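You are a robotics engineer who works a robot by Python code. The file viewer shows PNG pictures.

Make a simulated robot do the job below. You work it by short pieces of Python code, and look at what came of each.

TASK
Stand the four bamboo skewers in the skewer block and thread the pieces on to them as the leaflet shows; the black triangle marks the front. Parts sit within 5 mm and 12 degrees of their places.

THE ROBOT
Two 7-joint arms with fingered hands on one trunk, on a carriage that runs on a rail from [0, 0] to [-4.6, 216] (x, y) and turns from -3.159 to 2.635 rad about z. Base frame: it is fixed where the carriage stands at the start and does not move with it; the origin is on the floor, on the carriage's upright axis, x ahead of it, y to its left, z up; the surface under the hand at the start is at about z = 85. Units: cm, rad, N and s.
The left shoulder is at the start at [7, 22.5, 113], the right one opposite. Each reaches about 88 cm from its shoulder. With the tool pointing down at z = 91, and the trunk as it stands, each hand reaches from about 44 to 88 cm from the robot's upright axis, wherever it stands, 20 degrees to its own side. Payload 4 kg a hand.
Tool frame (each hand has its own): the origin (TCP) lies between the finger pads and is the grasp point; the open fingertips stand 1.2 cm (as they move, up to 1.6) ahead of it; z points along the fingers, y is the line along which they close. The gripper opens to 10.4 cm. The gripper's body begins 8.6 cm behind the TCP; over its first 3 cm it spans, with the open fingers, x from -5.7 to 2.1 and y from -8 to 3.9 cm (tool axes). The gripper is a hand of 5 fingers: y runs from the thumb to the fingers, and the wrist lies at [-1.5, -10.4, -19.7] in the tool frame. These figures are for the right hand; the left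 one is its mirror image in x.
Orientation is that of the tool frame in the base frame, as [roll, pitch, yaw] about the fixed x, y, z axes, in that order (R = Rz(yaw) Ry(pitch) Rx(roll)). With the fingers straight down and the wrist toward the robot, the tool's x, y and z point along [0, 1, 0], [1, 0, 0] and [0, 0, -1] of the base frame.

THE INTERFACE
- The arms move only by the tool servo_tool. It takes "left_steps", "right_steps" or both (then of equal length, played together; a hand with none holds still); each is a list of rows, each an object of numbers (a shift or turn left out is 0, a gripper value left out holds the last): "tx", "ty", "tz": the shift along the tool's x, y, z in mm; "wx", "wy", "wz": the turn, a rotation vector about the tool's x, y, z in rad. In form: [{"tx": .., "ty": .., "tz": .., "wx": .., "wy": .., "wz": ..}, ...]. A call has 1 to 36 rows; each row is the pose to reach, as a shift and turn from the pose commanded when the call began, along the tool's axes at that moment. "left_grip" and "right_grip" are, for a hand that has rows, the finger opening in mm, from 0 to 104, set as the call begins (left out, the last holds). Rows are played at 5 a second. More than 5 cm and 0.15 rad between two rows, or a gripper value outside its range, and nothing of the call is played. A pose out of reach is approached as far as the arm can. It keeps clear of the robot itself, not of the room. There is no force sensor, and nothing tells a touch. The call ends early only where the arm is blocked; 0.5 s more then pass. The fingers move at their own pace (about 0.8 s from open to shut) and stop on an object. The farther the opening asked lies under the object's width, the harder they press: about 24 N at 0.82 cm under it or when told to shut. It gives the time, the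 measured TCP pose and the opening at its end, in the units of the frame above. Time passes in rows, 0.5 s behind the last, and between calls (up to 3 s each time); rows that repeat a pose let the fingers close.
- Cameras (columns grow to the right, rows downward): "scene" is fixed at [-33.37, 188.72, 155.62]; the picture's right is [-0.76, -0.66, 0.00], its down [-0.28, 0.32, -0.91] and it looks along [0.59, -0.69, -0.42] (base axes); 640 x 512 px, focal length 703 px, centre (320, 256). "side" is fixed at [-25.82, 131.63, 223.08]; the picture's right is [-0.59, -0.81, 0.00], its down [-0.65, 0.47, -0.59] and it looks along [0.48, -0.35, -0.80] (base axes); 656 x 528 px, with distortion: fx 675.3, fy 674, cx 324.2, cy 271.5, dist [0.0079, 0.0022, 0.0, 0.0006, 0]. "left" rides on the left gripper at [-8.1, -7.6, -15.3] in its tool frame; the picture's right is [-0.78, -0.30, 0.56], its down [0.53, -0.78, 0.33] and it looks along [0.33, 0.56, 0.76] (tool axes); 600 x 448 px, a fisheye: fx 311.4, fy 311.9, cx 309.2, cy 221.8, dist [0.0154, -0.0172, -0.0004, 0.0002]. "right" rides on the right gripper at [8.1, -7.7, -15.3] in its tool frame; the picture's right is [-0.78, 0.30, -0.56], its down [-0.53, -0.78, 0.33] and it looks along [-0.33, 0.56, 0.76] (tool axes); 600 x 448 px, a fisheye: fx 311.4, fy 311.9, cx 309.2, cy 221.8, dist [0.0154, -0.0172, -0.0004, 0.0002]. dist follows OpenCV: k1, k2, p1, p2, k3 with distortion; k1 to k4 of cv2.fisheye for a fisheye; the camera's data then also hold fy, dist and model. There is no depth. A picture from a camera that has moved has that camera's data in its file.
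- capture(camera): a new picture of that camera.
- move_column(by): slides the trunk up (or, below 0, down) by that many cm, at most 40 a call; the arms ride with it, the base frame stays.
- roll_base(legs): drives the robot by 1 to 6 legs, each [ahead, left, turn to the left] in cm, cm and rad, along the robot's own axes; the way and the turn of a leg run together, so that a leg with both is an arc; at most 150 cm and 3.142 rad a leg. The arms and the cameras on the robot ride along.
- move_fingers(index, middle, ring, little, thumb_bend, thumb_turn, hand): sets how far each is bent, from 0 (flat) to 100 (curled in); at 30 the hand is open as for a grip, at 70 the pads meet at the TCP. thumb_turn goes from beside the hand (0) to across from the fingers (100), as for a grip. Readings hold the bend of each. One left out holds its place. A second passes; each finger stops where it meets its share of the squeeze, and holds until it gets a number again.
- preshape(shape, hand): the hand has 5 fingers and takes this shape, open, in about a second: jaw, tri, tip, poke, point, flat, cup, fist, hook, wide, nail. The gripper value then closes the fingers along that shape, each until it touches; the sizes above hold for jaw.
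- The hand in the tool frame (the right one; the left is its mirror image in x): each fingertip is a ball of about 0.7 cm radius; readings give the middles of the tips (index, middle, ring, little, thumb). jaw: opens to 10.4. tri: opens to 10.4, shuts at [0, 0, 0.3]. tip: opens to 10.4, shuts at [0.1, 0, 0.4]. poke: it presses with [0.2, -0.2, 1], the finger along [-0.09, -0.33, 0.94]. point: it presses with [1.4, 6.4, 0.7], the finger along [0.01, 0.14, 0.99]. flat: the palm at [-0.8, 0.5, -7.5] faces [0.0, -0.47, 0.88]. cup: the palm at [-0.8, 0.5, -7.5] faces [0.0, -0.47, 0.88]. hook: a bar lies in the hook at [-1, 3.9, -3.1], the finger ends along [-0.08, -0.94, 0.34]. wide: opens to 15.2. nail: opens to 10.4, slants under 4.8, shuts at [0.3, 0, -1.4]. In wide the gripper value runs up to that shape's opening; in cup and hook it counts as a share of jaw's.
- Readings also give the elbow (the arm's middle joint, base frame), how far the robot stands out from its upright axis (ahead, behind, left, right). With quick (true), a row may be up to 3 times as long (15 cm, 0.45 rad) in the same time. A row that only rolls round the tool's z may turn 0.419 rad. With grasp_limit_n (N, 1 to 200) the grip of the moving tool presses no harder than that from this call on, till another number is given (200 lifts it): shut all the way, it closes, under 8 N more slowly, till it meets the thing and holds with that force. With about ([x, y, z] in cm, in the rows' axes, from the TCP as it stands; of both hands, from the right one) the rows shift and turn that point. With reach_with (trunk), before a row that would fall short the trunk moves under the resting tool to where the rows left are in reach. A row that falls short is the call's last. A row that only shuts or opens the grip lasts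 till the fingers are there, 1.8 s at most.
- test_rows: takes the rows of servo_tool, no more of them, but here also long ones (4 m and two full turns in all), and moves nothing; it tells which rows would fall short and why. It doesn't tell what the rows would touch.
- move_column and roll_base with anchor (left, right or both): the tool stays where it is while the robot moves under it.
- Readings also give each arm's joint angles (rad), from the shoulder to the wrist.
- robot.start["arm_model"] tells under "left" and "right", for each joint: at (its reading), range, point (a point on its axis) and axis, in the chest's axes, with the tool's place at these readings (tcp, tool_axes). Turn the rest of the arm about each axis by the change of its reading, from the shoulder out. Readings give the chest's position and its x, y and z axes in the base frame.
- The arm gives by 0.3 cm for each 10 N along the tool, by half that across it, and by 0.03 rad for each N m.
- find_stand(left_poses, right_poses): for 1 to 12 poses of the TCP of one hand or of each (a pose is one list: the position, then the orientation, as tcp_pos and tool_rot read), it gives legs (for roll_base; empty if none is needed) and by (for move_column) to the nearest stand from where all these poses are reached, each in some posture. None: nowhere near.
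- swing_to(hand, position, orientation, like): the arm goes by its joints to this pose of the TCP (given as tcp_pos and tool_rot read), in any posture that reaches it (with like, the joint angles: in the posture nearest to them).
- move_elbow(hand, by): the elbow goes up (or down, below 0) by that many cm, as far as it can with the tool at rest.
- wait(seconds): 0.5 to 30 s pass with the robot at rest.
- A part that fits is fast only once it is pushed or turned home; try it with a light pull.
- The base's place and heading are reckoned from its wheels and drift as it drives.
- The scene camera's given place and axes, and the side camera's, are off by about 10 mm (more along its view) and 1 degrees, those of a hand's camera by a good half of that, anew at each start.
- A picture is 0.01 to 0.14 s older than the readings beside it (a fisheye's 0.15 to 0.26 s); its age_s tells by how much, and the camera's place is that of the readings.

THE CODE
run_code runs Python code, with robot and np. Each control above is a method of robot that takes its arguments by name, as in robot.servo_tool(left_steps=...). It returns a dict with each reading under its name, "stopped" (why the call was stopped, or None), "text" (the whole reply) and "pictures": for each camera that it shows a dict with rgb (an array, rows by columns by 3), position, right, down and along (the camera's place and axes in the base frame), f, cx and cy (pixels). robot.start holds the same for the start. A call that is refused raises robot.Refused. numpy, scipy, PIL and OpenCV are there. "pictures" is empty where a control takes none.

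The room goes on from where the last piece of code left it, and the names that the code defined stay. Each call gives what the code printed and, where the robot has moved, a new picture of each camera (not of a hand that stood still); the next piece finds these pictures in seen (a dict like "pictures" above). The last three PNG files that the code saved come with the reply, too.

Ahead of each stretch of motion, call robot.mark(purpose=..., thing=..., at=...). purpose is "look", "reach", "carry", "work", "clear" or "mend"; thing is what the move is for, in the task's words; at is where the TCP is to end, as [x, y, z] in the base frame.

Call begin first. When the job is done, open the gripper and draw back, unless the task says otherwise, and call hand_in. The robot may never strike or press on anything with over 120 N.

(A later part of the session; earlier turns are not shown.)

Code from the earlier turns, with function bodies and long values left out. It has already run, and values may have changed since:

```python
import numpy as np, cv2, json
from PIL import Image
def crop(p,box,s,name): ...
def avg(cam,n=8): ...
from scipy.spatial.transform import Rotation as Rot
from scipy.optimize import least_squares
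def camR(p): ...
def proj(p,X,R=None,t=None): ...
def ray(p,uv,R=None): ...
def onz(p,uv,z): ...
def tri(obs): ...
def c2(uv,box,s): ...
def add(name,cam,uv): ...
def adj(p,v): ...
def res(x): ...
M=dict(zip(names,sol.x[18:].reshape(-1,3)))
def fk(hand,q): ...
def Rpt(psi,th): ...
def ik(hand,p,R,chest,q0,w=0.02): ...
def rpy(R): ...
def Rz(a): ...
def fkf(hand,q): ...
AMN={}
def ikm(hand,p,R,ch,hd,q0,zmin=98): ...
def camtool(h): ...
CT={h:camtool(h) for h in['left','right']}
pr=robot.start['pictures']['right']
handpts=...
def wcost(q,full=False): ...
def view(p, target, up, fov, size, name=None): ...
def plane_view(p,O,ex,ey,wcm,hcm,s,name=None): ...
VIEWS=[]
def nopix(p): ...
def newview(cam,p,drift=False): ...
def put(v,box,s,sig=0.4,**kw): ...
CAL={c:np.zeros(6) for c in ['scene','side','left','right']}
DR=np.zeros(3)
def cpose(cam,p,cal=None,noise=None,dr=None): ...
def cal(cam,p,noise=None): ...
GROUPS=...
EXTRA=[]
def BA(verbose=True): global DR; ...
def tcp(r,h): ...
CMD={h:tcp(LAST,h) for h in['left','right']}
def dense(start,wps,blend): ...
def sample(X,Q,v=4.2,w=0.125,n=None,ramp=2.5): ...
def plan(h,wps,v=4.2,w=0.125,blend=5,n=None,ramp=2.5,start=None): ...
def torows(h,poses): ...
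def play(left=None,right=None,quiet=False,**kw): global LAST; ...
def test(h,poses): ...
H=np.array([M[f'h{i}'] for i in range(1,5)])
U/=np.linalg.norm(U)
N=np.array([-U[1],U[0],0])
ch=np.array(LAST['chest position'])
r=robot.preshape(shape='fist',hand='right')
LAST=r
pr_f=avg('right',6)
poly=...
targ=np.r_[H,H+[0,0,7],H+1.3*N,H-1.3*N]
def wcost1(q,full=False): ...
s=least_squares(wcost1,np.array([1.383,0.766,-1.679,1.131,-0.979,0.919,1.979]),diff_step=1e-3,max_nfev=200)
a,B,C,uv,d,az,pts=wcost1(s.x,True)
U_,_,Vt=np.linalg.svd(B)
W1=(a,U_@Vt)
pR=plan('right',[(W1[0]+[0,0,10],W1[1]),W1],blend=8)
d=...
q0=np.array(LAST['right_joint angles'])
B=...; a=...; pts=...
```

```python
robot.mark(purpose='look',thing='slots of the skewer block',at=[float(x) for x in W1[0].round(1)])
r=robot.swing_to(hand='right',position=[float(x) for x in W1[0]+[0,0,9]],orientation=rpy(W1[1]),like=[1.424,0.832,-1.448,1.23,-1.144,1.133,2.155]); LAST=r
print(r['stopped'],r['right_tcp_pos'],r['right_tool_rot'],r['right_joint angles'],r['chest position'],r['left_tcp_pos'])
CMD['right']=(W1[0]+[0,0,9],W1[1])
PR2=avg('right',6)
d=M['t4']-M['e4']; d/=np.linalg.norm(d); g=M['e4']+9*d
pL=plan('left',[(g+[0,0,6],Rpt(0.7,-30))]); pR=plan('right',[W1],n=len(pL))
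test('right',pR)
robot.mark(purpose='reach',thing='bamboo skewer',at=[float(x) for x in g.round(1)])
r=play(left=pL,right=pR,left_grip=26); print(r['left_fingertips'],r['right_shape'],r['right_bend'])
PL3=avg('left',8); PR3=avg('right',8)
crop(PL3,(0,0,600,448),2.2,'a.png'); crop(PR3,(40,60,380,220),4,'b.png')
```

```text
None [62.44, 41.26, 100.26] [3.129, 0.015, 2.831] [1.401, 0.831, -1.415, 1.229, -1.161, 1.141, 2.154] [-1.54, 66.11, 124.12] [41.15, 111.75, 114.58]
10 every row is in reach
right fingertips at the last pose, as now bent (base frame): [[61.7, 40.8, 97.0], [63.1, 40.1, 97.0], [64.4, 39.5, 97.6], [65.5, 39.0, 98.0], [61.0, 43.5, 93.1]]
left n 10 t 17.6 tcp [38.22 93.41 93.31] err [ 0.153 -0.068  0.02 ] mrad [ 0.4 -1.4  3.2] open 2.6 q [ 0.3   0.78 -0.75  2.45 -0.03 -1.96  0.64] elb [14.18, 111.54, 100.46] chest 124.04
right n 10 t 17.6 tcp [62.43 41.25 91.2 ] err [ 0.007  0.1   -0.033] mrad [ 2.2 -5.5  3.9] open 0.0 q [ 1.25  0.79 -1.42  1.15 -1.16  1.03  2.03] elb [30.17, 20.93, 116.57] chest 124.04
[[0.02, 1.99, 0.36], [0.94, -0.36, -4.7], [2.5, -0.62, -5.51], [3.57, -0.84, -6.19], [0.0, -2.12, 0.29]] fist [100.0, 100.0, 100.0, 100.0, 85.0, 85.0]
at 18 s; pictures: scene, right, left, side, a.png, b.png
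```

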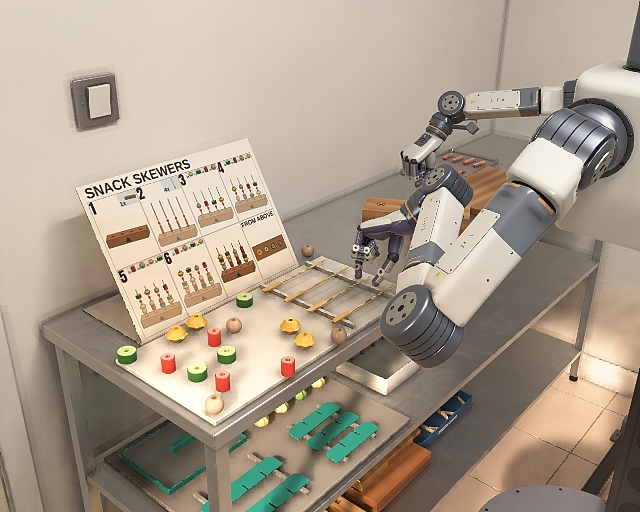

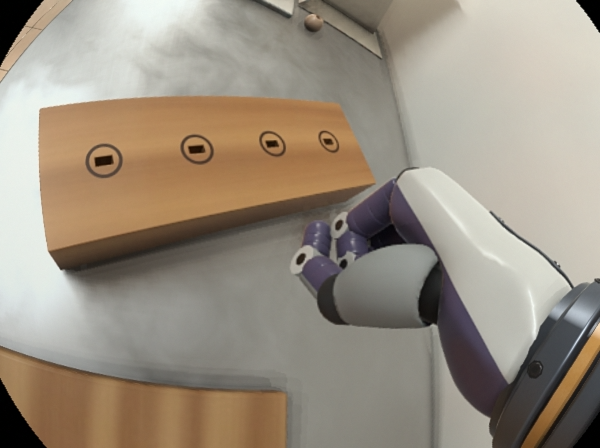

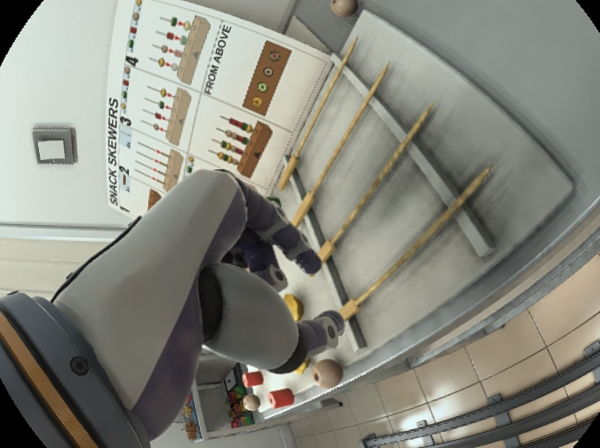

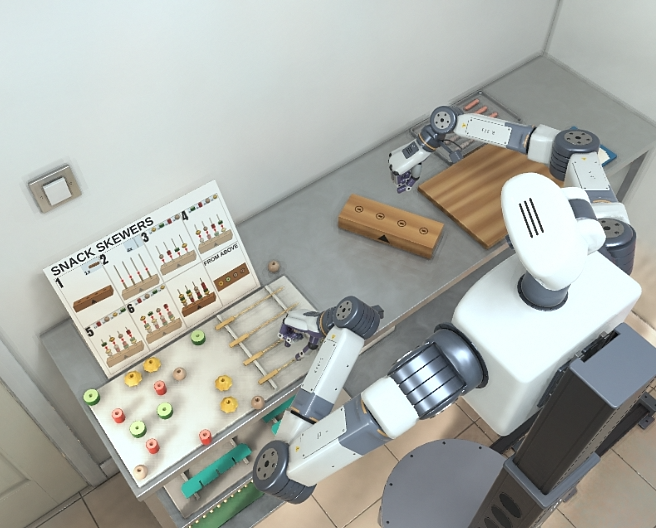

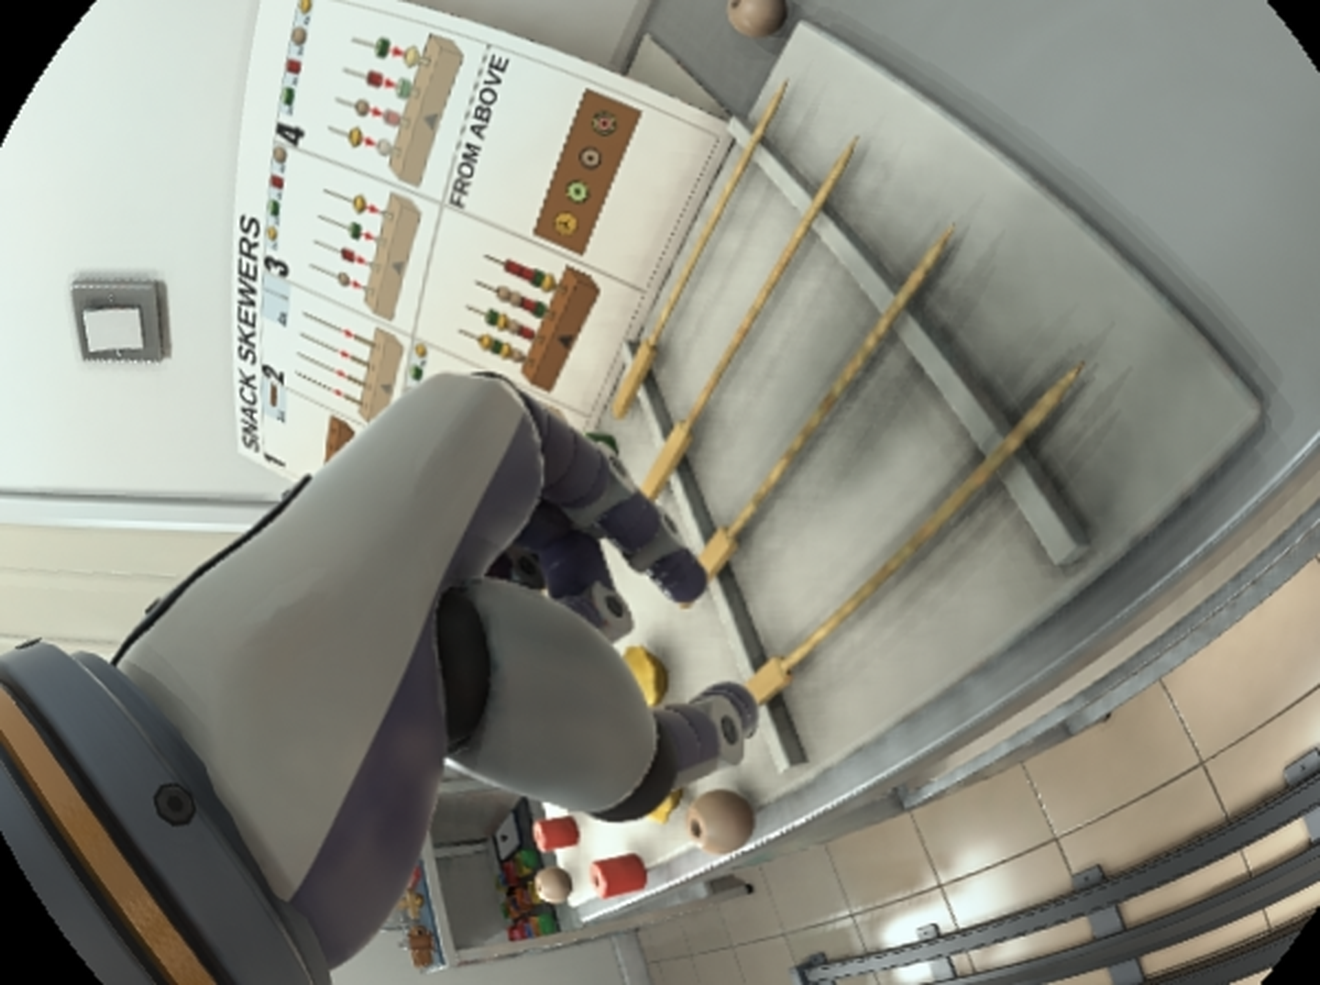

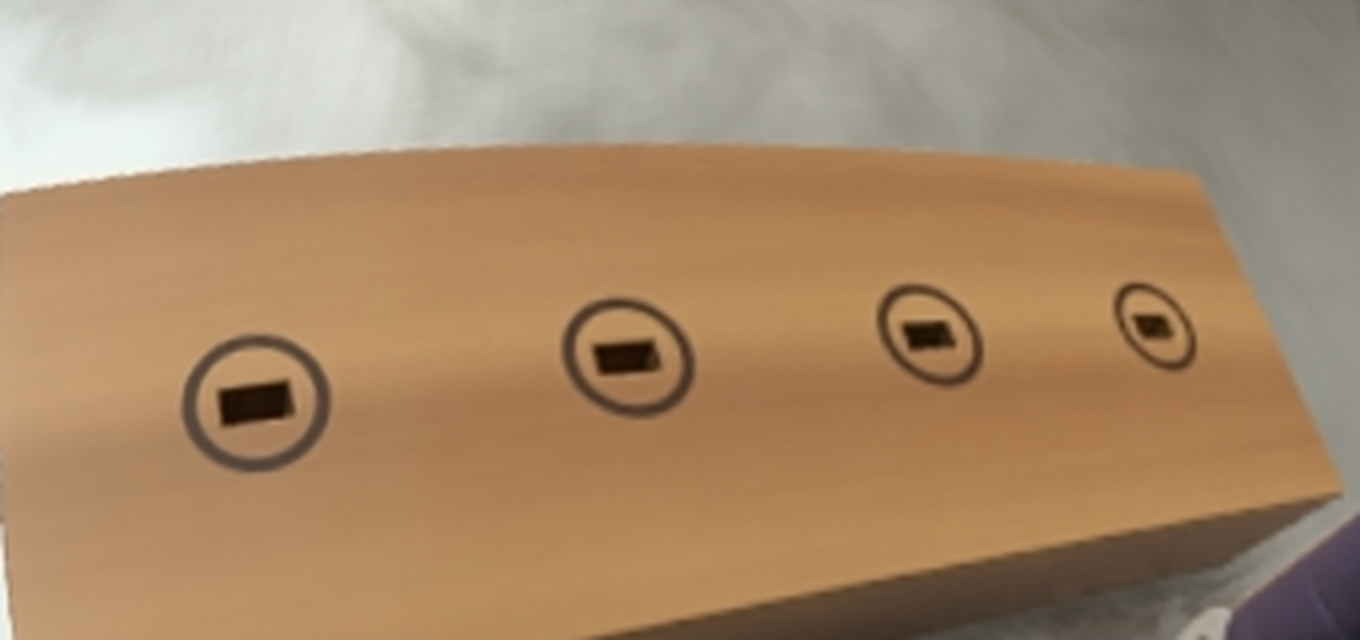

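```python
from scipy.ndimage import map_coordinates, gaussian_filter
def samp(p,X,img=None):
    uv=proj(p,np.reshape(X,(-1,3))); im=p['rgb'].astype(float) if img is None else img
    if im.ndim==2: return map_coordinates(im,[uv[:,1],uv[:,0]],order=3,mode='nearest').reshape(np.shape(X)[:-1])
    return np.stack([map_coordinates(im[...,k],[uv[:,1],uv[:,0]],order=3,mode='nearest') for k in range(3)],-1).reshape(np.shape(X)[:-1]+(3,))
def ringfit(p,c0,search=1.0,R0=1.04):
    # p calibrated picture; returns ring centre on plane z=c0[2], radius, rms, n
    g=p['rgb'][...,0].astype(float); c=np.array(c0,float); an=np.linspace(0,2*np.pi,72,endpoint=False); D=np.c_[np.cos(an),np.sin(an),0*an]
    if search>0:
        o=np.arange(-search,search+.01,.08); O=np.array([[a,b,0] for a in o for b in o])
        sc=lambda r:samp(p,c+O[:,None]+r*D[None,::2],g)
        s=np.clip(np.minimum(sc(R0-.25),sc(R0+.25))-sc(R0),-10,40).mean(1); c=c+O[np.argmax(s)]
    for it in range(3):
        rr=np.linspace(R0-.28,R0+.28,29); I=samp(p,c+rr[None,:,None]*D[:,None],g)
        bg=np.linspace(I[:,0],I[:,-1],29).T; w=np.clip(bg-I,0,None); dep=w.max(1); w=np.clip(w-.25*dep[:,None],0,None)
        ok=(dep>0.55*np.percentile(dep,75))&(abs(I[:,0]-I[:,-1])<0.5*dep+8)
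        r=(w*rr).sum(1)/np.maximum(w.sum(1),1e-6); P=(c+r[:,None]*D)[ok]
        s=least_squares(lambda x:np.hypot(P[:,0]-x[0],P[:,1]-x[1])-x[2],[c[0],c[1],R0],loss='soft_l1',f_scale=.02); c=np.array([s.x[0],s.x[1],c[2]])
    return c,s.x[2],np.sqrt((s.fun**2).mean()),ok.sum()
def addrings(v,idx=(1,2,3,4),search=1.0,sig=0.12):
    p=cal(v['cam'],dict(v['p'],rgb=v['rgb']),v.get('noise'))
    for i in idx:
        c,r,e,n=ringfit(p,M[f'h{i}'],search); print(' ring',i,c-M[f'h{i}'],round(r,3),round(e,3),n)
        if n>25 and e<0.05: v['obs'][f'h{i}']=(proj(p,c)[0],sig)
vR2=newview('right',PR2); addrings(vR2)
vR3=newview('right',PR3); addrings(vR3)
VIEWS[4]['rgb']=pr_f['rgb']; addrings(VIEWS[4],search=.4,sig=.2); addrings(VIEWS[2],search=.6,sig=.2)
crop(PL3,(230,0,510,200),5,'a.png'); crop(PL3,(230,220,430,420),6,'b.png')
im=np.vstack([PR2['rgb'][:300],PR3['rgb'][:300]]); crop(im,(0,0,450,600),2.5,'c.png')
```

```text
ring 1 [ 0.217 -0.004  0.   ] 1.118 0.1 18
 ring 2 [ 1.221 -0.608  0.   ] 1.011 0.006 72
 ring 3 [ 1.163 -0.434  0.   ] 1.014 0.007 72
 ring 4 [ 1.078 -0.276  0.   ] 1.017 0.003 72
 ring 1 [ 1.117 -0.751  0.   ] 1.005 0.005 72
 ring 2 [ 1.155 -0.715  0.   ] 1.005 0.004 72
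 ring 3 [ 1.184 -0.68   0.   ] 1.006 0.002 72
 ring 4 [ 1.203 -0.653  0.   ] 1.008 0.002 72
 ring 1 [-0.002  0.028  0.   ] 1.019 0.015 59
 ring 2 [-0.008  0.021  0.   ] 1.015 0.013 72
 ring 3 [-0.023  0.021  0.   ] 1.025 0.01 65
 ring 4 [-0.051  0.012  0.   ] 1.026 0.013 69
 ring 1 [ 0.213 -0.276  0.   ] 1.012 0.018 59
 ring 2 [ 0.214 -0.244  0.   ] 1.02 0.021 63
 ring 3 [ 0.207 -0.229  0.   ] 1.02 0.017 72
 ring 4 [ 0.179 -0.216  0.   ] 1.014 0.008 72
at 18 s; pictures: a.png, b.png, c.png
```

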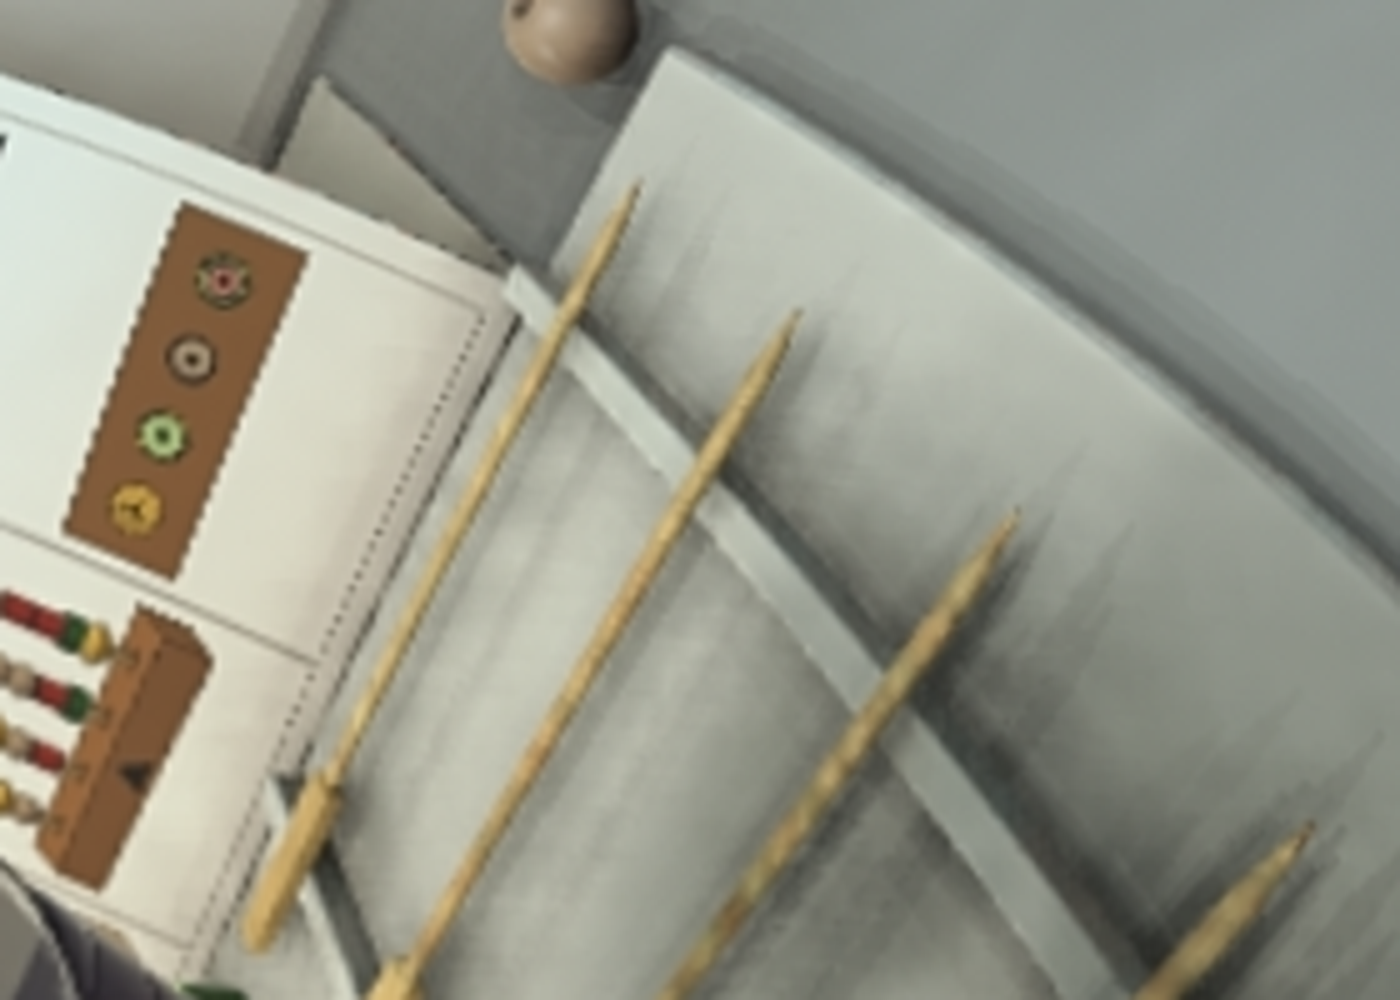

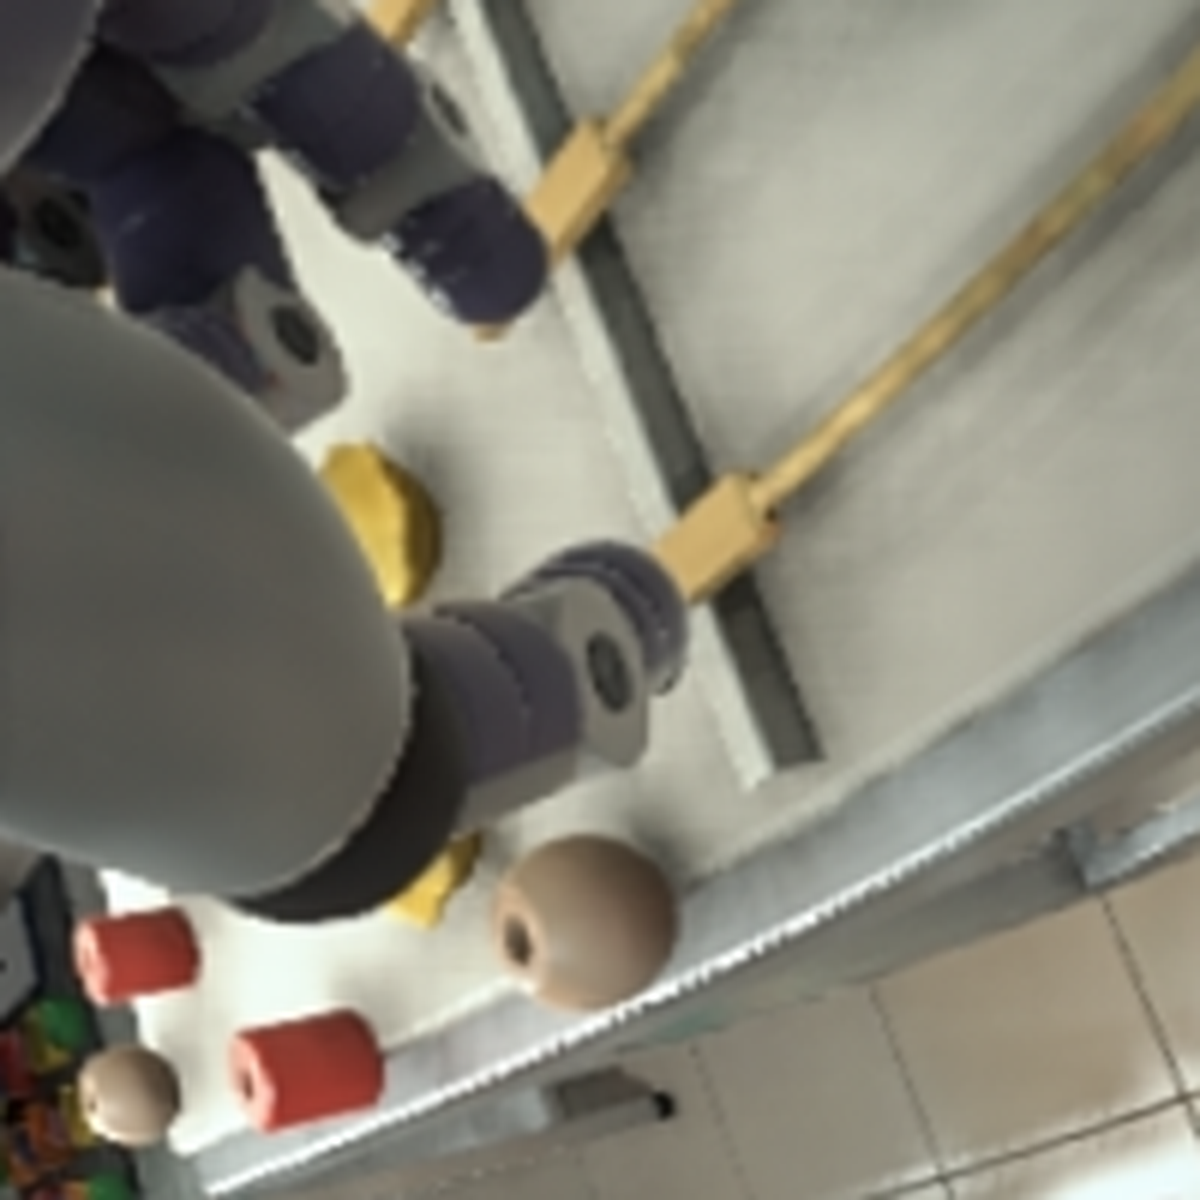

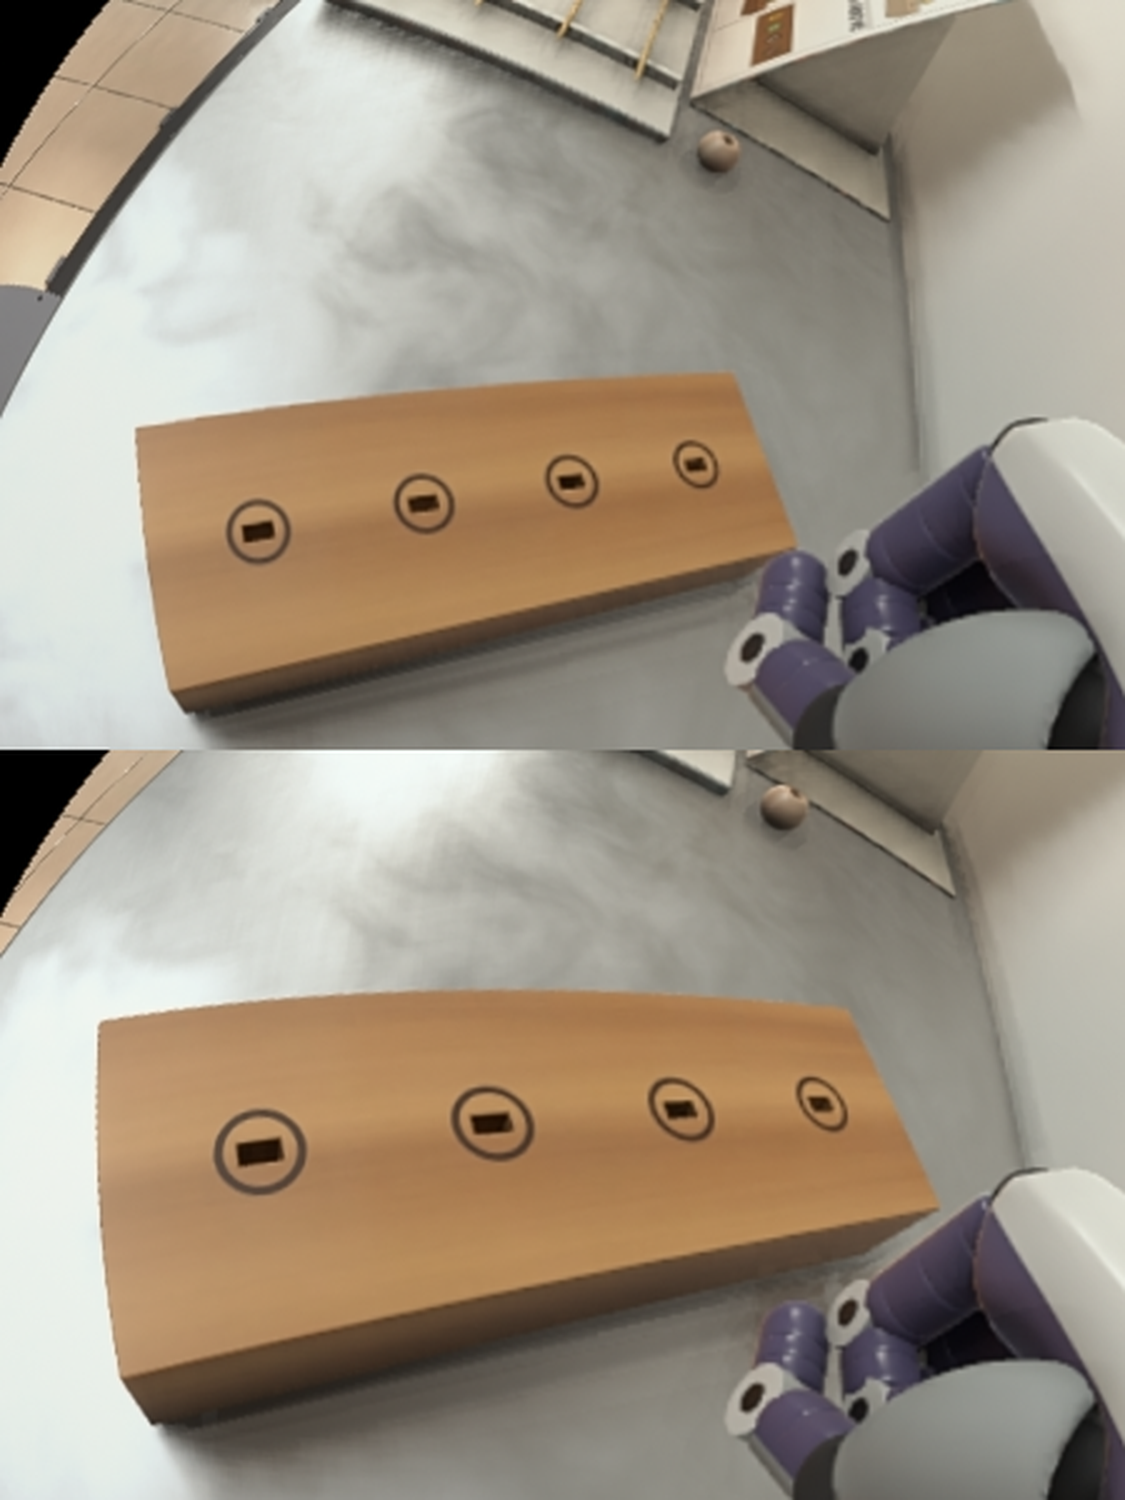

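```python
vL3=newview('left',PL3)
put(vL3,(230,0),5,f1=(135,509),f2=(162,435),f3=(191,359),f4=(223,281),m3=(669,47),t1=(641,181),t2=(801,308),t3=(1021,508),t4=(1315,821),s1=(329,782),e1=(254,943))
put(vL3,(230,220),6,s3=(610,143),s4=(759,502),B3=(585,922),B2=(128,1095),R4=(245,1082),R3=(88,960))
put(vL3,(0,0),2.2,0.7,m2=(1258,407))
put(vR2,(0,0),2.5,0.5,kFR=(135,429),kFL=(734,373),kBR=(171,691),B4=(718,151),m3=(668,134))
put(vR3,(0,-300),2.5,0.5,kFR=(99,1022),kFL=(849,1009),kBR=(122,1377),kBL=(938,1209),B4=(784,807),m3=(727,789))
vR2['obs'].pop('h1',None); vR2['obs']['h1']=(c2((696,464),(0,0),2.5),0.4)
sd=BA()
addrings(vR2,search=.3); sd=BA(False)
for n in ['e4','s4','t4','e1','s1','t1','h1','h4','m1','m2','m3','B4','kFRb']: print(n,M[n],sd[n].round(2))
print(np.linalg.norm(M['h1']-M['h4'])/3,[np.linalg.norm(M[f'e{i}']-M[f't{i}']) for i in range(1,5)],M['s1'][0]-M['s4'][0])
def mark_pts(p,X,box,s,name,rad=None,col=(255,0,0)):
    im=np.array(Image.fromarray(p['rgb']).crop(box).resize((int((box[2]-box[0])*s),int((box[3]-box[1])*s)),Image.LANCZOS))
    X=np.atleast_2d(X); uv=(proj(p,X)-box[:2]+.5)*s
    for x,u in zip(X,uv):
        cv2.circle(im,(int(u[0]),int(u[1])),2,col,-1)
        if rad:
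            d=x-p['position']; d/=np.linalg.norm(d); a=np.cross(d,[0,0,1.]); a/=np.linalg.norm(a); b=np.cross(d,a); an=np.linspace(0,6.283,40)
            c=(proj(p,x+rad*(np.cos(an)[:,None]*a+np.sin(an)[:,None]*b))-box[:2]+.5)*s; cv2.polylines(im,[c.astype(np.int32)],True,col,1)
    if name: Image.fromarray(im).save(name)
    return im
p,R=tcp(LAST,'left'); ft=p+np.array(LAST['left_fingertips'])@R.T
mark_pts(cal('left',PL3,vL3['noise']),ft[[0,4]],(270,230,380,370),8,'a.png',0.7)
p,R=tcp(LAST,'right'); ft=p+np.array(LAST['right_fingertips'])@R.T
mark_pts(cal('right',PR3,vR3['noise']),ft[[4]],(270,190,380,300),8,'b.png',0.7)
plane_view(cal('right',PR3,vR3['noise']),M['h4']-1.5*U+1.5*N,U,-N,9,3,150,'c.png')
print('cam in tool',tcp(LAST,'left')[1].T@(PL3['position']-tcp(LAST,'left')[0]),tcp(LAST,'right')[1].T@(PR3['position']-tcp(LAST,'right')[0]))
```

```text
scene rms 0.26 worst e1 0.68 
side rms 0.22 worst kFL 0.76 
left rms 0.22 worst kFR 0.67 [-0.  -0.4  0.4  0.1 -0.   0.1]
left rms 0.17 worst s4 0.48 [-0.6  0.5  1.  -0.1 -0.1  0.3]
right rms 0.23 worst t1 0.58 [-0.4 -0.3 -0.4  0.   1.9 -0.2]
right rms 0.39 worst m3 1.35 [-2.1 -1.3 22.6  0.1 -0.5  0.2]
right rms 0.38 worst m3 1.1 [ 3.3  5.5 -1.8 -1.5  1.   0. ]
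left rms 0.21 worst t1 0.87 [ 0.4  0.2 -1.7  0.1  0.4 -0.3]
cost 80.49062569137014 drift [ 0.193 -0.134  0.002]
scene [-0.793 -0.37  -0.867  0.408  1.058  0.093] +- [0.117 0.16  0.134 0.478 0.338 0.403]
side [-0.38   0.143  0.249 -0.097 -0.36  -0.94 ] +- [0.188 0.173 0.171 0.515 0.546 0.431]
left [ 0.448 -0.082 -0.529 -0.222 -0.128  0.544] +- [0.192 0.123 0.141 0.223 0.18  0.244]
right [ 0.175  0.096  0.141 -0.484  0.047 -0.044] +- [0.162 0.154 0.174 0.252 0.165 0.253]
 ring 1 [-0.014 -0.043  0.   ] 1.017 0.009 72
 ring 2 [-0.002 -0.019  0.   ] 1.02 0.005 72
 ring 3 [ 0.003 -0.001  0.   ] 1.021 0.006 72
 ring 4 [-0.001  0.01   0.   ] 1.022 0.003 72
e4 [ 38.604 102.777  87.063] [0.2  0.15 0.21]
s4 [38.601 97.681 87.05 ] [0.19 0.15 0.21]
t4 [38.983 82.841 86.935] [0.18 0.14 0.22]
e1 [ 56.523 103.206  87.062] [0.2  0.12 0.21]
s1 [56.64  98.166 87.052] [0.19 0.12 0.21]
t1 [57.056 83.422 86.856] [0.19 0.13 0.22]
h1 [64.39  54.276 89.591] [0.15 0.14 0.23]
h4 [48.628 45.492 89.59 ] [0.16 0.16 0.23]
m1 [ 34.096 135.122  85.658] [0.27 0.17 0.21]
m2 [35.463 80.341 85.666] [0.18 0.15 0.22]
m3 [60.691 80.998 85.668] [0.18 0.12 0.22]
B4 [64.338 81.666 86.157] [0.18 0.12 0.24]
kFRb [43.048 47.401 84.913] [0.17 0.17 0.25]
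6.014956075055738 [np.float64(19.791960149383375), np.float64(19.95576369161708), np.float64(19.925859164591223), np.float64(19.939890808487768)] 18.038583680168095
cam in tool [ -8.187  -7.715 -15.277] [  7.978  -7.691 -15.408]
at 18 s; pictures: a.png, b.png, c.png
```

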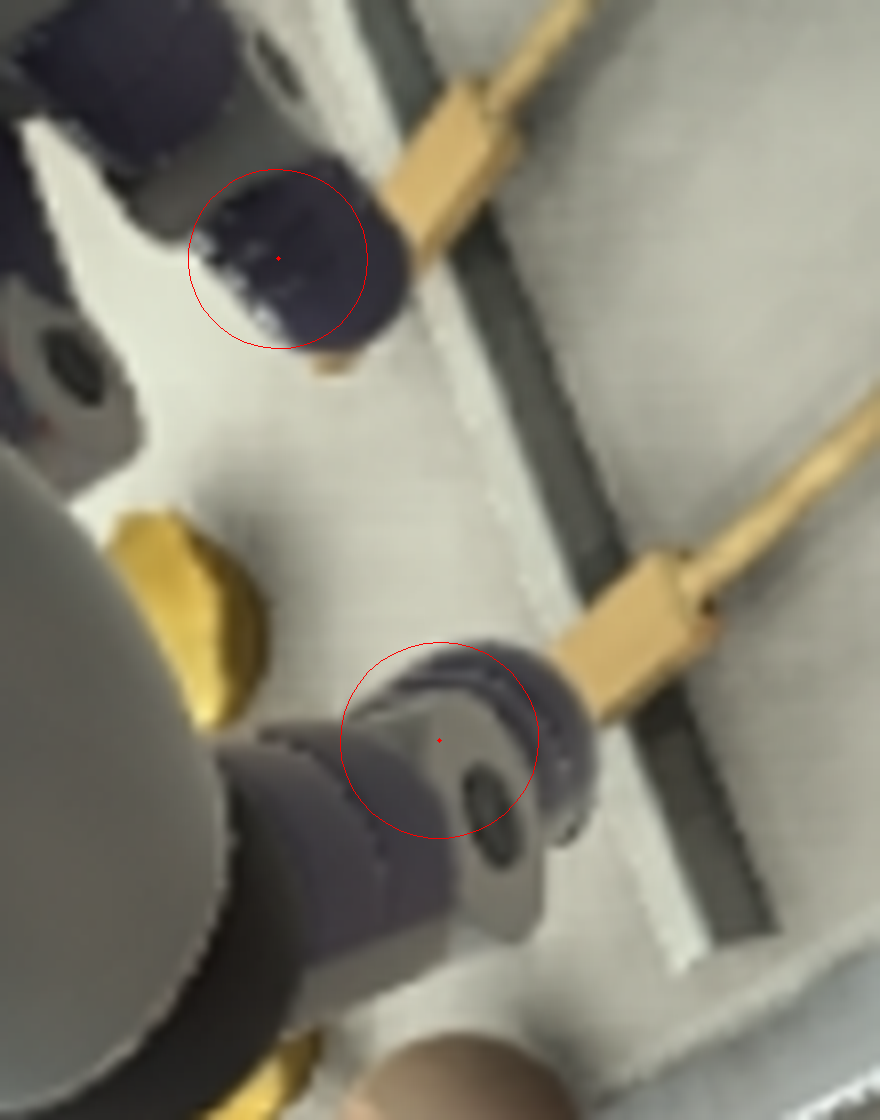

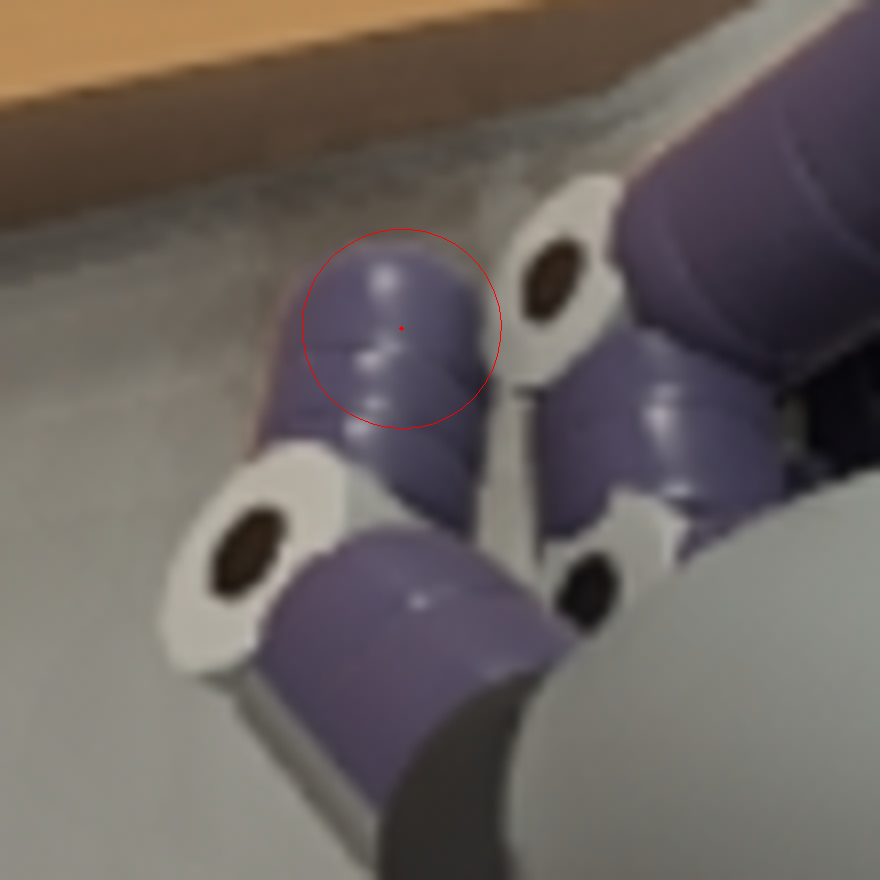

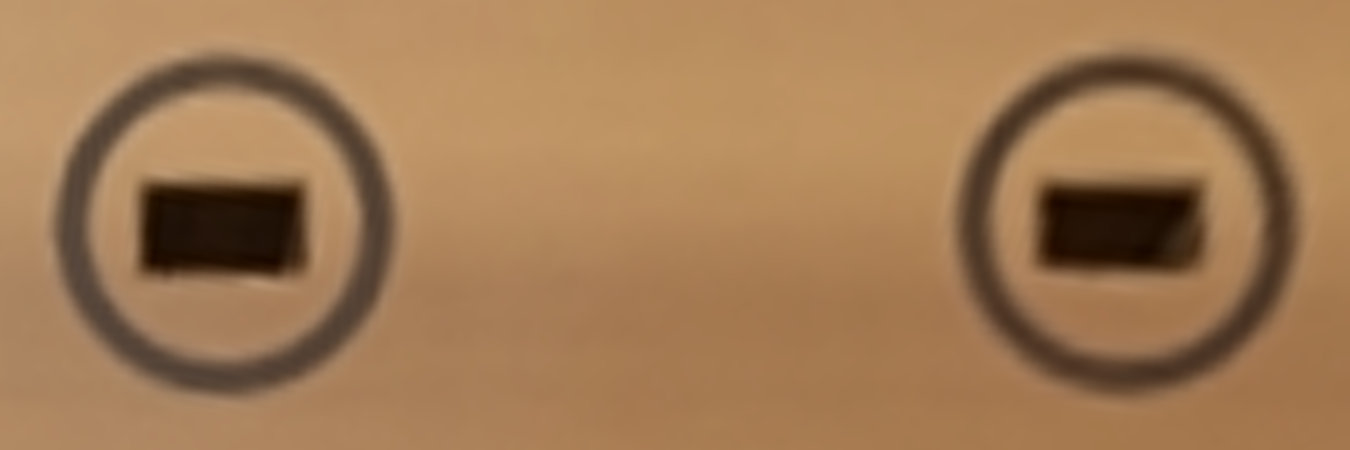

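```python
PL3b=avg('left',8); PR3b=avg('right',8)
for a,b in((PL3,PL3b),(PR3,PR3b)):
    print(a['position'],b['position'],Rot.from_matrix(camR(b)@camR(a).T).as_rotvec()*1e3)
    for (x,y) in [(100,130),(300,100),(420,100)]:
        f=lambda p:p['rgb'][y-40:y+40,x-40:x+40].mean(2).astype(np.float32)
        print('  shift',np.array(cv2.phaseCorrelate(f(a),f(b),cv2.createHanningWindow((80,80),cv2.CV_32F))[0]))
for h,p in(('left',PL3b),('right',PR3b)):
    print(h,'cmd',CMD[h][0],'read',tcp(LAST,h)[0],'from cam',p['position']-CMD[h][1]@np.array([8.12*(1 if h=='right' else -1),-7.65,-15.3]))
    print(CMD[h][1].T@camR(p))
```

```text
[ 30.72  78.56 102.43] [ 30.72  78.56 102.43] [0. 0. 0.]
  shift [-0.007  0.001]
  shift [-0.03  -0.034]
  shift [0.008 0.055]
[ 52.15  36.22 106.34] [ 52.15  36.22 106.34] [0. 0. 0.]
  shift [ 0.016 -0.006]
  shift [-0.018  0.005]
  shift [0.073 0.007]
left cmd [38.067 93.478 93.29 ] read [38.22 93.41 93.31] from cam [38.19  93.334 93.24 ]
[[-0.776  0.533  0.336]
 [-0.294 -0.778  0.556]
 [ 0.557  0.333  0.761]]
right cmd [62.423 41.15  91.233] read [62.43 41.25 91.2 ] from cam [62.487 41.093 91.242]
[[-0.773 -0.539 -0.334]
 [ 0.298 -0.773  0.56 ]
 [-0.56   0.333  0.758]]
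at 18 s; pictures: none, as the robot has not moved
```

```python
r=robot.wait(seconds=0.5); print(r['time_s'],r['left_tcp_pos'],r['left_tool_rot'],r['right_tcp_pos'],r['right_tool_rot'],LAST['left_tool_rot'],LAST['right_tool_rot'],r['left_fingertips']); LAST=r
PL3b=avg('left',8); PR3b=avg('right',8)
for a,b in((PL3,PL3b),(PR3,PR3b)):
    print(a['position'],b['position'],Rot.from_matrix(camR(b)@camR(a).T).as_rotvec()*1e3)
    for (x,y) in [(100,130),(300,100),(420,100),(320,290)]:
        f=lambda p:p['rgb'][y-40:y+40,x-40:x+40].mean(2).astype(np.float32)
        print('  shift',np.array(cv2.phaseCorrelate(f(a),f(b),cv2.createHanningWindow((80,80),cv2.CV_32F))[0]))
```

```text
18.1 [38.22, 93.4, 93.28] [3.14, -0.524, 1.587] [62.43, 41.24, 91.21] [3.126, 0.017, 2.832] [3.14, -0.524, 1.587] [3.127, 0.019, 2.833] [[0.02, 1.99, 0.36], [0.94, -0.36, -4.7], [2.5, -0.62, -5.51], [3.57, -0.84, -6.19], [0.0, -2.12, 0.29]]
[ 30.72  78.56 102.43] [ 30.73  78.55 102.42] [-0.53   0.421 -0.109]
  shift [-0.104 -1.222]
  shift [ 0.197 -0.459]
  shift [0.739 0.153]
  shift [-0.157 -0.022]
[ 52.15  36.22 106.34] [ 52.15  36.22 106.35] [-0.009 -0.021 -0.133]
  shift [ 0.055 -0.245]
  shift [ 0.065 -0.359]
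  shift [ 0.073 -0.182]
  shift [ 0.007 -0.006]
at 18 s; pictures: scene, side
```

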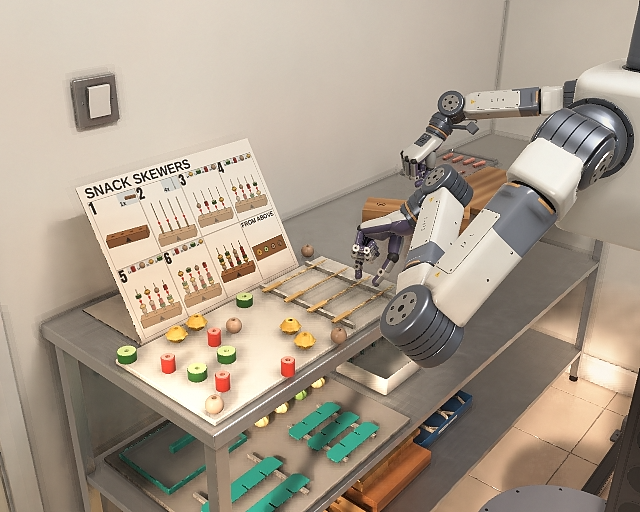

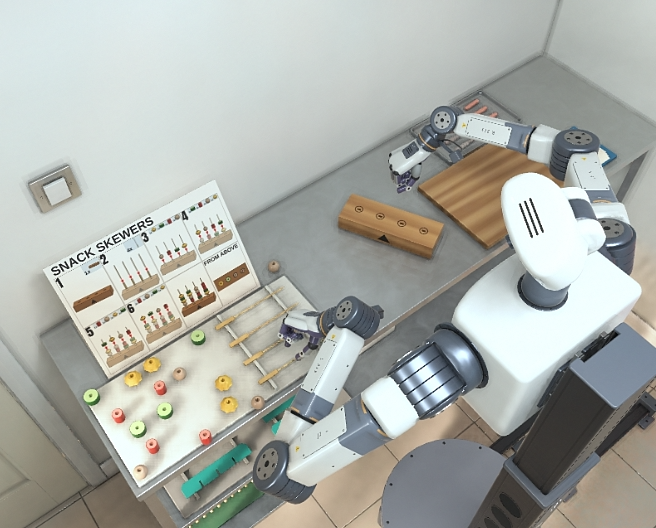

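```python
def track(a,b,uvs,win=15):
    ga=cv2.cvtColor(a,cv2.COLOR_RGB2GRAY); gb=cv2.cvtColor(b,cv2.COLOR_RGB2GRAY)
    o,st,er=cv2.calcOpticalFlowPyrLK(ga,gb,np.array(uvs,np.float32).reshape(-1,1,2),None,winSize=(win,win),maxLevel=1,criteria=(3,50,1e-3))
    return o.reshape(-1,2)
for v,pb in((vL3,PL3b),(vR3,PR3b)):
    ns=list(v['obs']); o=track(v['rgb'],pb['rgb'],[v['obs'][n][0] for n in ns])
    print({n:tuple((u-v['obs'][n][0]).round(1)) for n,u in zip(ns,o)})
    for n,u in zip(ns,o): v['obs'][n]=(u.astype(float),v['obs'][n][1])
    v['p']=nopix(pb); v['rgb']=pb['rgb']
vR2['loose']=10
RTC={}
for h,pb in(('left',PL3b),('right',PR3b)):
    Ms=[CT[h][0],tcp(LAST,h)[1].T@camR(pb)]
    RTC[h]=Rot.from_matrix(np.array(Ms)).mean().as_matrix(); print(RTC[h],Rot.from_matrix(Ms[0].T@Ms[1]).as_rotvec()*1e3)
TTC={'left':np.array([-8.12,-7.65,-15.3]),'right':np.array([8.12,-7.65,-15.3])}
def toolcam(h,p=None,calv=None):
    q=dict(robot.start['pictures'][h] if p is None else p); q['right'],q['down'],q['along']=RTC[h].T; q['position']=TTC[h]
    R,t=cpose(h,q,calv); q['right'],q['down'],q['along']=R.T; q['position']=t; return q
TIPOBS=[('left',[0.02,1.99,0.36],c2((321,262),(270,230),8)),('left',[0,-2.12,0.29],c2((493,742),(270,230),8)),('right',LAST['right_fingertips'][4],c2((385,342),(270,190),8))]
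def tipres(P,x):
    r=[]
    for h,X,uv in TIPOBS:
        j=2 if h=='left' else 3; r+=list((proj(toolcam(h,None,x[6*j:6*j+6]),X)[0]-uv)/(1.0 if h=='left' else 1.5))
    return np.array(r)
EXTRA[:]=[tipres,lambda P,x:(np.linalg.norm(P('h1')-P('h4'))-18)/0.02,lambda P,x:np.array([np.linalg.norm(P(f'e{i}')-P(f't{i}'))-19.95 for i in(2,3,4)])/0.1]
import inspect
def BA(verbose=True):
    global DR
    cn=['scene','side','left','right']
    cnt={}
    for v in VIEWS:
        for n in v['obs']: cnt[n]=cnt.get(n,0)+1
    nm=[n for n in cnt if cnt[n]>=2]; ix={n:i for i,n in enumerate(nm)}
    for n in nm:
        if n not in M: M[n]=tri([(cal(v['cam'],v['p']),v['obs'][n][0]) for v in VIEWS if n in v['obs']])[0]
    hv=[v for v in VIEWS if v['cam'] in('left','right')]
    for i,v in enumerate(hv): v['k']=i
    o1=27; o2=o1+6*len(hv); loose=np.array([v.get('loose',1) for v in hv])[:,None]
    x0=np.r_[np.concatenate([CAL[c] for c in cn]),DR,np.concatenate([v.get('noise',np.zeros(6)) for v in hv]),np.array([M[n] for n in nm]).ravel()]
    for v in VIEWS:
        v['nn']=[n for n in v['obs'] if n in ix]; v['ii']=[ix[n] for n in v['nn']]
        v['uv']=np.array([v['obs'][n][0] for n in v['nn']]).reshape(-1,2); v['sg']=np.array([v['obs'][n][1] for n in v['nn']])
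        v['R0']=camR(v['p'])
    def f(x,rep=False):
        X=x[o2:].reshape(-1,3); r=[]
        Rm=Rot.from_rotvec(np.r_[x[:24].reshape(4,6)[:,:3],x[o1:o2].reshape(-1,6)[:,:3]]).as_matrix()
        for v in VIEWS:
            if not v['nn']: continue
            j=cn.index(v['cam']); nz=x[o1+6*v['k']:o1+6*v['k']+6] if 'k' in v else None
            t=v['p']['position']+v['R0']@x[6*j+3:6*j+6]; R=v['R0']@Rm[j]
            if nz is not None: t=t+nz[3:]; R=Rm[4+v['k']]@R
            if v['drift']: Rd=Rz(x[26]); t=Rd@t+[x[24],x[25],0]; R=Rd@R
            e=proj(v['p'],X[v['ii']],R,t)-v['uv']; r.append((e/v['sg'][:,None]).ravel())
            if rep: print(v['cam'],'rms',np.sqrt((e**2).mean()).round(2),'worst',v['nn'][np.argmax(np.abs(e).max(1))],np.abs(e).max().round(2),'' if nz is None else (nz*[1e3,1e3,1e3,10,10,10]).round(1))
        for j,c in enumerate(cn):
            s=1 if j<2 else .55
            r+= [x[6*j:6*j+3]/(0.012*s),x[6*j+3:6*j+6]/(0.8*s)]
        r.append(x[24:27]/[0.3,0.8,0.005])
        r.append((x[o1:o2].reshape(-1,6)/[.002,.002,.002,.06,.06,.06]/loose).ravel())
        for g in GROUPS:
            z=np.array([X[ix[n],2] for n in g if n in ix])
            if len(z): r.append((z-z.mean())/0.03)
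        P=lambda n:X[ix[n]]
        r+=[(P('kFR')-P('kFRb'))[:2]/0.05,(P('kFL')-P('kFLb'))[:2]/0.05,(P('h1')-2*P('h2')+P('h3'))/0.005,(P('h2')-2*P('h3')+P('h4'))/0.005,(P('h1')-P('h4'))[2:]/0.01]
        for e in EXTRA: r.append(np.atleast_1d(e(P,x)))
        return np.concatenate(r)
    s=least_squares(f,x0,loss='soft_l1',f_scale=2,x_scale='jac',max_nfev=20)
    x=s.x
    for j,c in enumerate(cn): CAL[c]=x[6*j:6*j+6]
    DR=x[24:27]
    for v in hv: v['noise']=x[o1+6*v['k']:o1+6*v['k']+6]
    for n in nm: M[n]=x[o2+3*ix[n]:o2+3*ix[n]+3]
    cov=np.linalg.inv(s.jac.T@s.jac); sd=np.sqrt(np.diag(cov))
    if verbose:
        f(x,True); print('cost',s.cost,'drift',DR,'tips',tipres(None,x))
        for j,c in enumerate(cn): print(c,CAL[c]*[57.3,57.3,57.3,1,1,1],'+-',sd[6*j:6*j+6]*[57.3,57.3,57.3,1,1,1])
    return {n:sd[o2+3*ix[n]:o2+3*ix[n]+3] for n in nm}
addrings(vR3,search=.3)
sd=BA()
for n in ['e4','s4','t4','e1','s1','t1','h1','h4','m1','m2','m3','B4','kFRb']: print(n,M[n],sd[n].round(2))
```

```text
{'f1': (np.float64(0.2), np.float64(-1.1)), 'f2': (np.float64(0.2), np.float64(-1.0)), 'f3': (np.float64(0.4), np.float64(-1.0)), 'f4': (np.float64(0.3), np.float64(-0.9)), 'm3': (np.float64(0.7), np.float64(-0.6)), 't1': (np.float64(0.8), np.float64(-1.2)), 't2': (np.float64(0.6), np.float64(-0.2)), 't3': (np.float64(0.6), np.float64(0.9)), 't4': (np.float64(0.0), np.float64(1.1)), 's1': (np.float64(-0.0), np.float64(-0.4)), 'e1': (np.float64(-0.4), np.float64(-0.4)), 's3': (np.float64(-0.2), np.float64(-0.4)), 's4': (np.float64(-0.2), np.float64(-0.3)), 'B3': (np.float64(-0.3), np.float64(-0.9)), 'B2': (np.float64(-0.8), np.float64(-0.9)), 'R4': (np.float64(-0.7), np.float64(-0.8)), 'R3': (np.float64(-0.6), np.float64(-0.9)), 'm2': (np.float64(0.4), np.float64(0.7))}
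{'h1': (np.float64(0.1), np.float64(-0.2)), 'h2': (np.float64(0.1), np.float64(-0.3)), 'h3': (np.float64(0.1), np.float64(-0.3)), 'h4': (np.float64(0.3), np.float64(-0.2)), 'kFR': (np.float64(0.3), np.float64(-0.3)), 'kFL': (np.float64(0.2), np.float64(-0.1)), 'kBR': (np.float64(0.2), np.float64(-0.4)), 'kBL': (np.float64(0.1), np.float64(-0.2)), 'B4': (np.float64(0.1), np.float64(-0.2)), 'm3': (np.float64(-0.0), np.float64(-0.2))}
[[-0.776  0.535  0.334]
 [-0.297 -0.776  0.556]
 [ 0.557  0.333  0.761]] [ 2.452 -0.309  0.296]
[[-0.776 -0.536 -0.333]
 [ 0.297 -0.776  0.556]
 [-0.557  0.333  0.761]] [-3.025 -0.869 -2.67 ]
 ring 1 [0.024 0.049 0.   ] 1.022 0.008 72
 ring 2 [0.014 0.04  0.   ] 1.019 0.004 72
 ring 3 [0.008 0.03  0.   ] 1.019 0.003 72
 ring 4 [0.004 0.022 0.   ] 1.02 0.003 72
scene rms 0.24 worst e1 0.62 
side rms 0.23 worst kFL 0.73 
left rms 0.22 worst kFR 0.62 [-0.1 -0.8  0.5  0.1 -0.   0.1]
left rms 0.17 worst t1 0.46 [-1.5 -0.2 -0.5  0.1 -0.4  0.2]
right rms 0.24 worst t1 0.72 [-0.5  0.2  1.6  0.  -0.1 -0.1]
right rms 0.17 worst m3 0.51 [-13.4 -16.8  23.3  -1.5   1.3   0.9]
right rms 0.29 worst m3 0.88 [ 1.5  1.1 -1.5 -0.3  0.3  0.1]
left rms 0.24 worst t1 1.12 [ 0.2  0.2  0.1  0.2  0.2 -0.3]
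cost 59.923444616015274 drift [ 0.231 -0.023  0.001] tips [ 0.236  0.249 -0.68   0.259  0.18   0.564]
scene [-0.789 -0.412 -0.919  0.332  0.842  0.271] +- [0.1   0.12  0.111 0.336 0.27  0.275]
side [-0.356  0.059  0.221 -0.025 -0.542 -0.823] +- [0.17  0.159 0.126 0.46  0.495 0.248]
left [ 0.258  0.057 -0.615 -0.548 -0.379  0.576] +- [0.149 0.118 0.114 0.059 0.07  0.121]
right [ 0.278 -0.072  0.323 -0.308 -0.152  0.002] +- [0.133 0.129 0.14  0.082 0.081 0.126]
e4 [ 38.671 102.796  87.305] [0.1  0.1  0.11]
s4 [38.679 97.685 87.291] [0.09 0.1  0.11]
t4 [39.062 82.864 87.202] [0.08 0.09 0.13]
e1 [ 56.585 103.244  87.307] [0.11 0.09 0.11]
s1 [56.707 98.195 87.289] [0.1  0.09 0.11]
t1 [57.181 83.389 87.075] [0.11 0.09 0.12]
h1 [64.473 54.325 89.872] [0.08 0.09 0.11]
h4 [48.751 45.537 89.87 ] [0.09 0.09 0.11]
m1 [ 34.141 135.119  85.889] [0.15 0.13 0.12]
m2 [35.564 80.323 85.899] [0.08 0.09 0.12]
m3 [60.77  80.998 85.902] [0.1  0.08 0.11]
B4 [64.433 81.67  86.376] [0.1  0.09 0.13]
kFRb [43.174 47.431 85.199] [0.1  0.1  0.15]
at 18 s; pictures: none, as the robot has not moved
```

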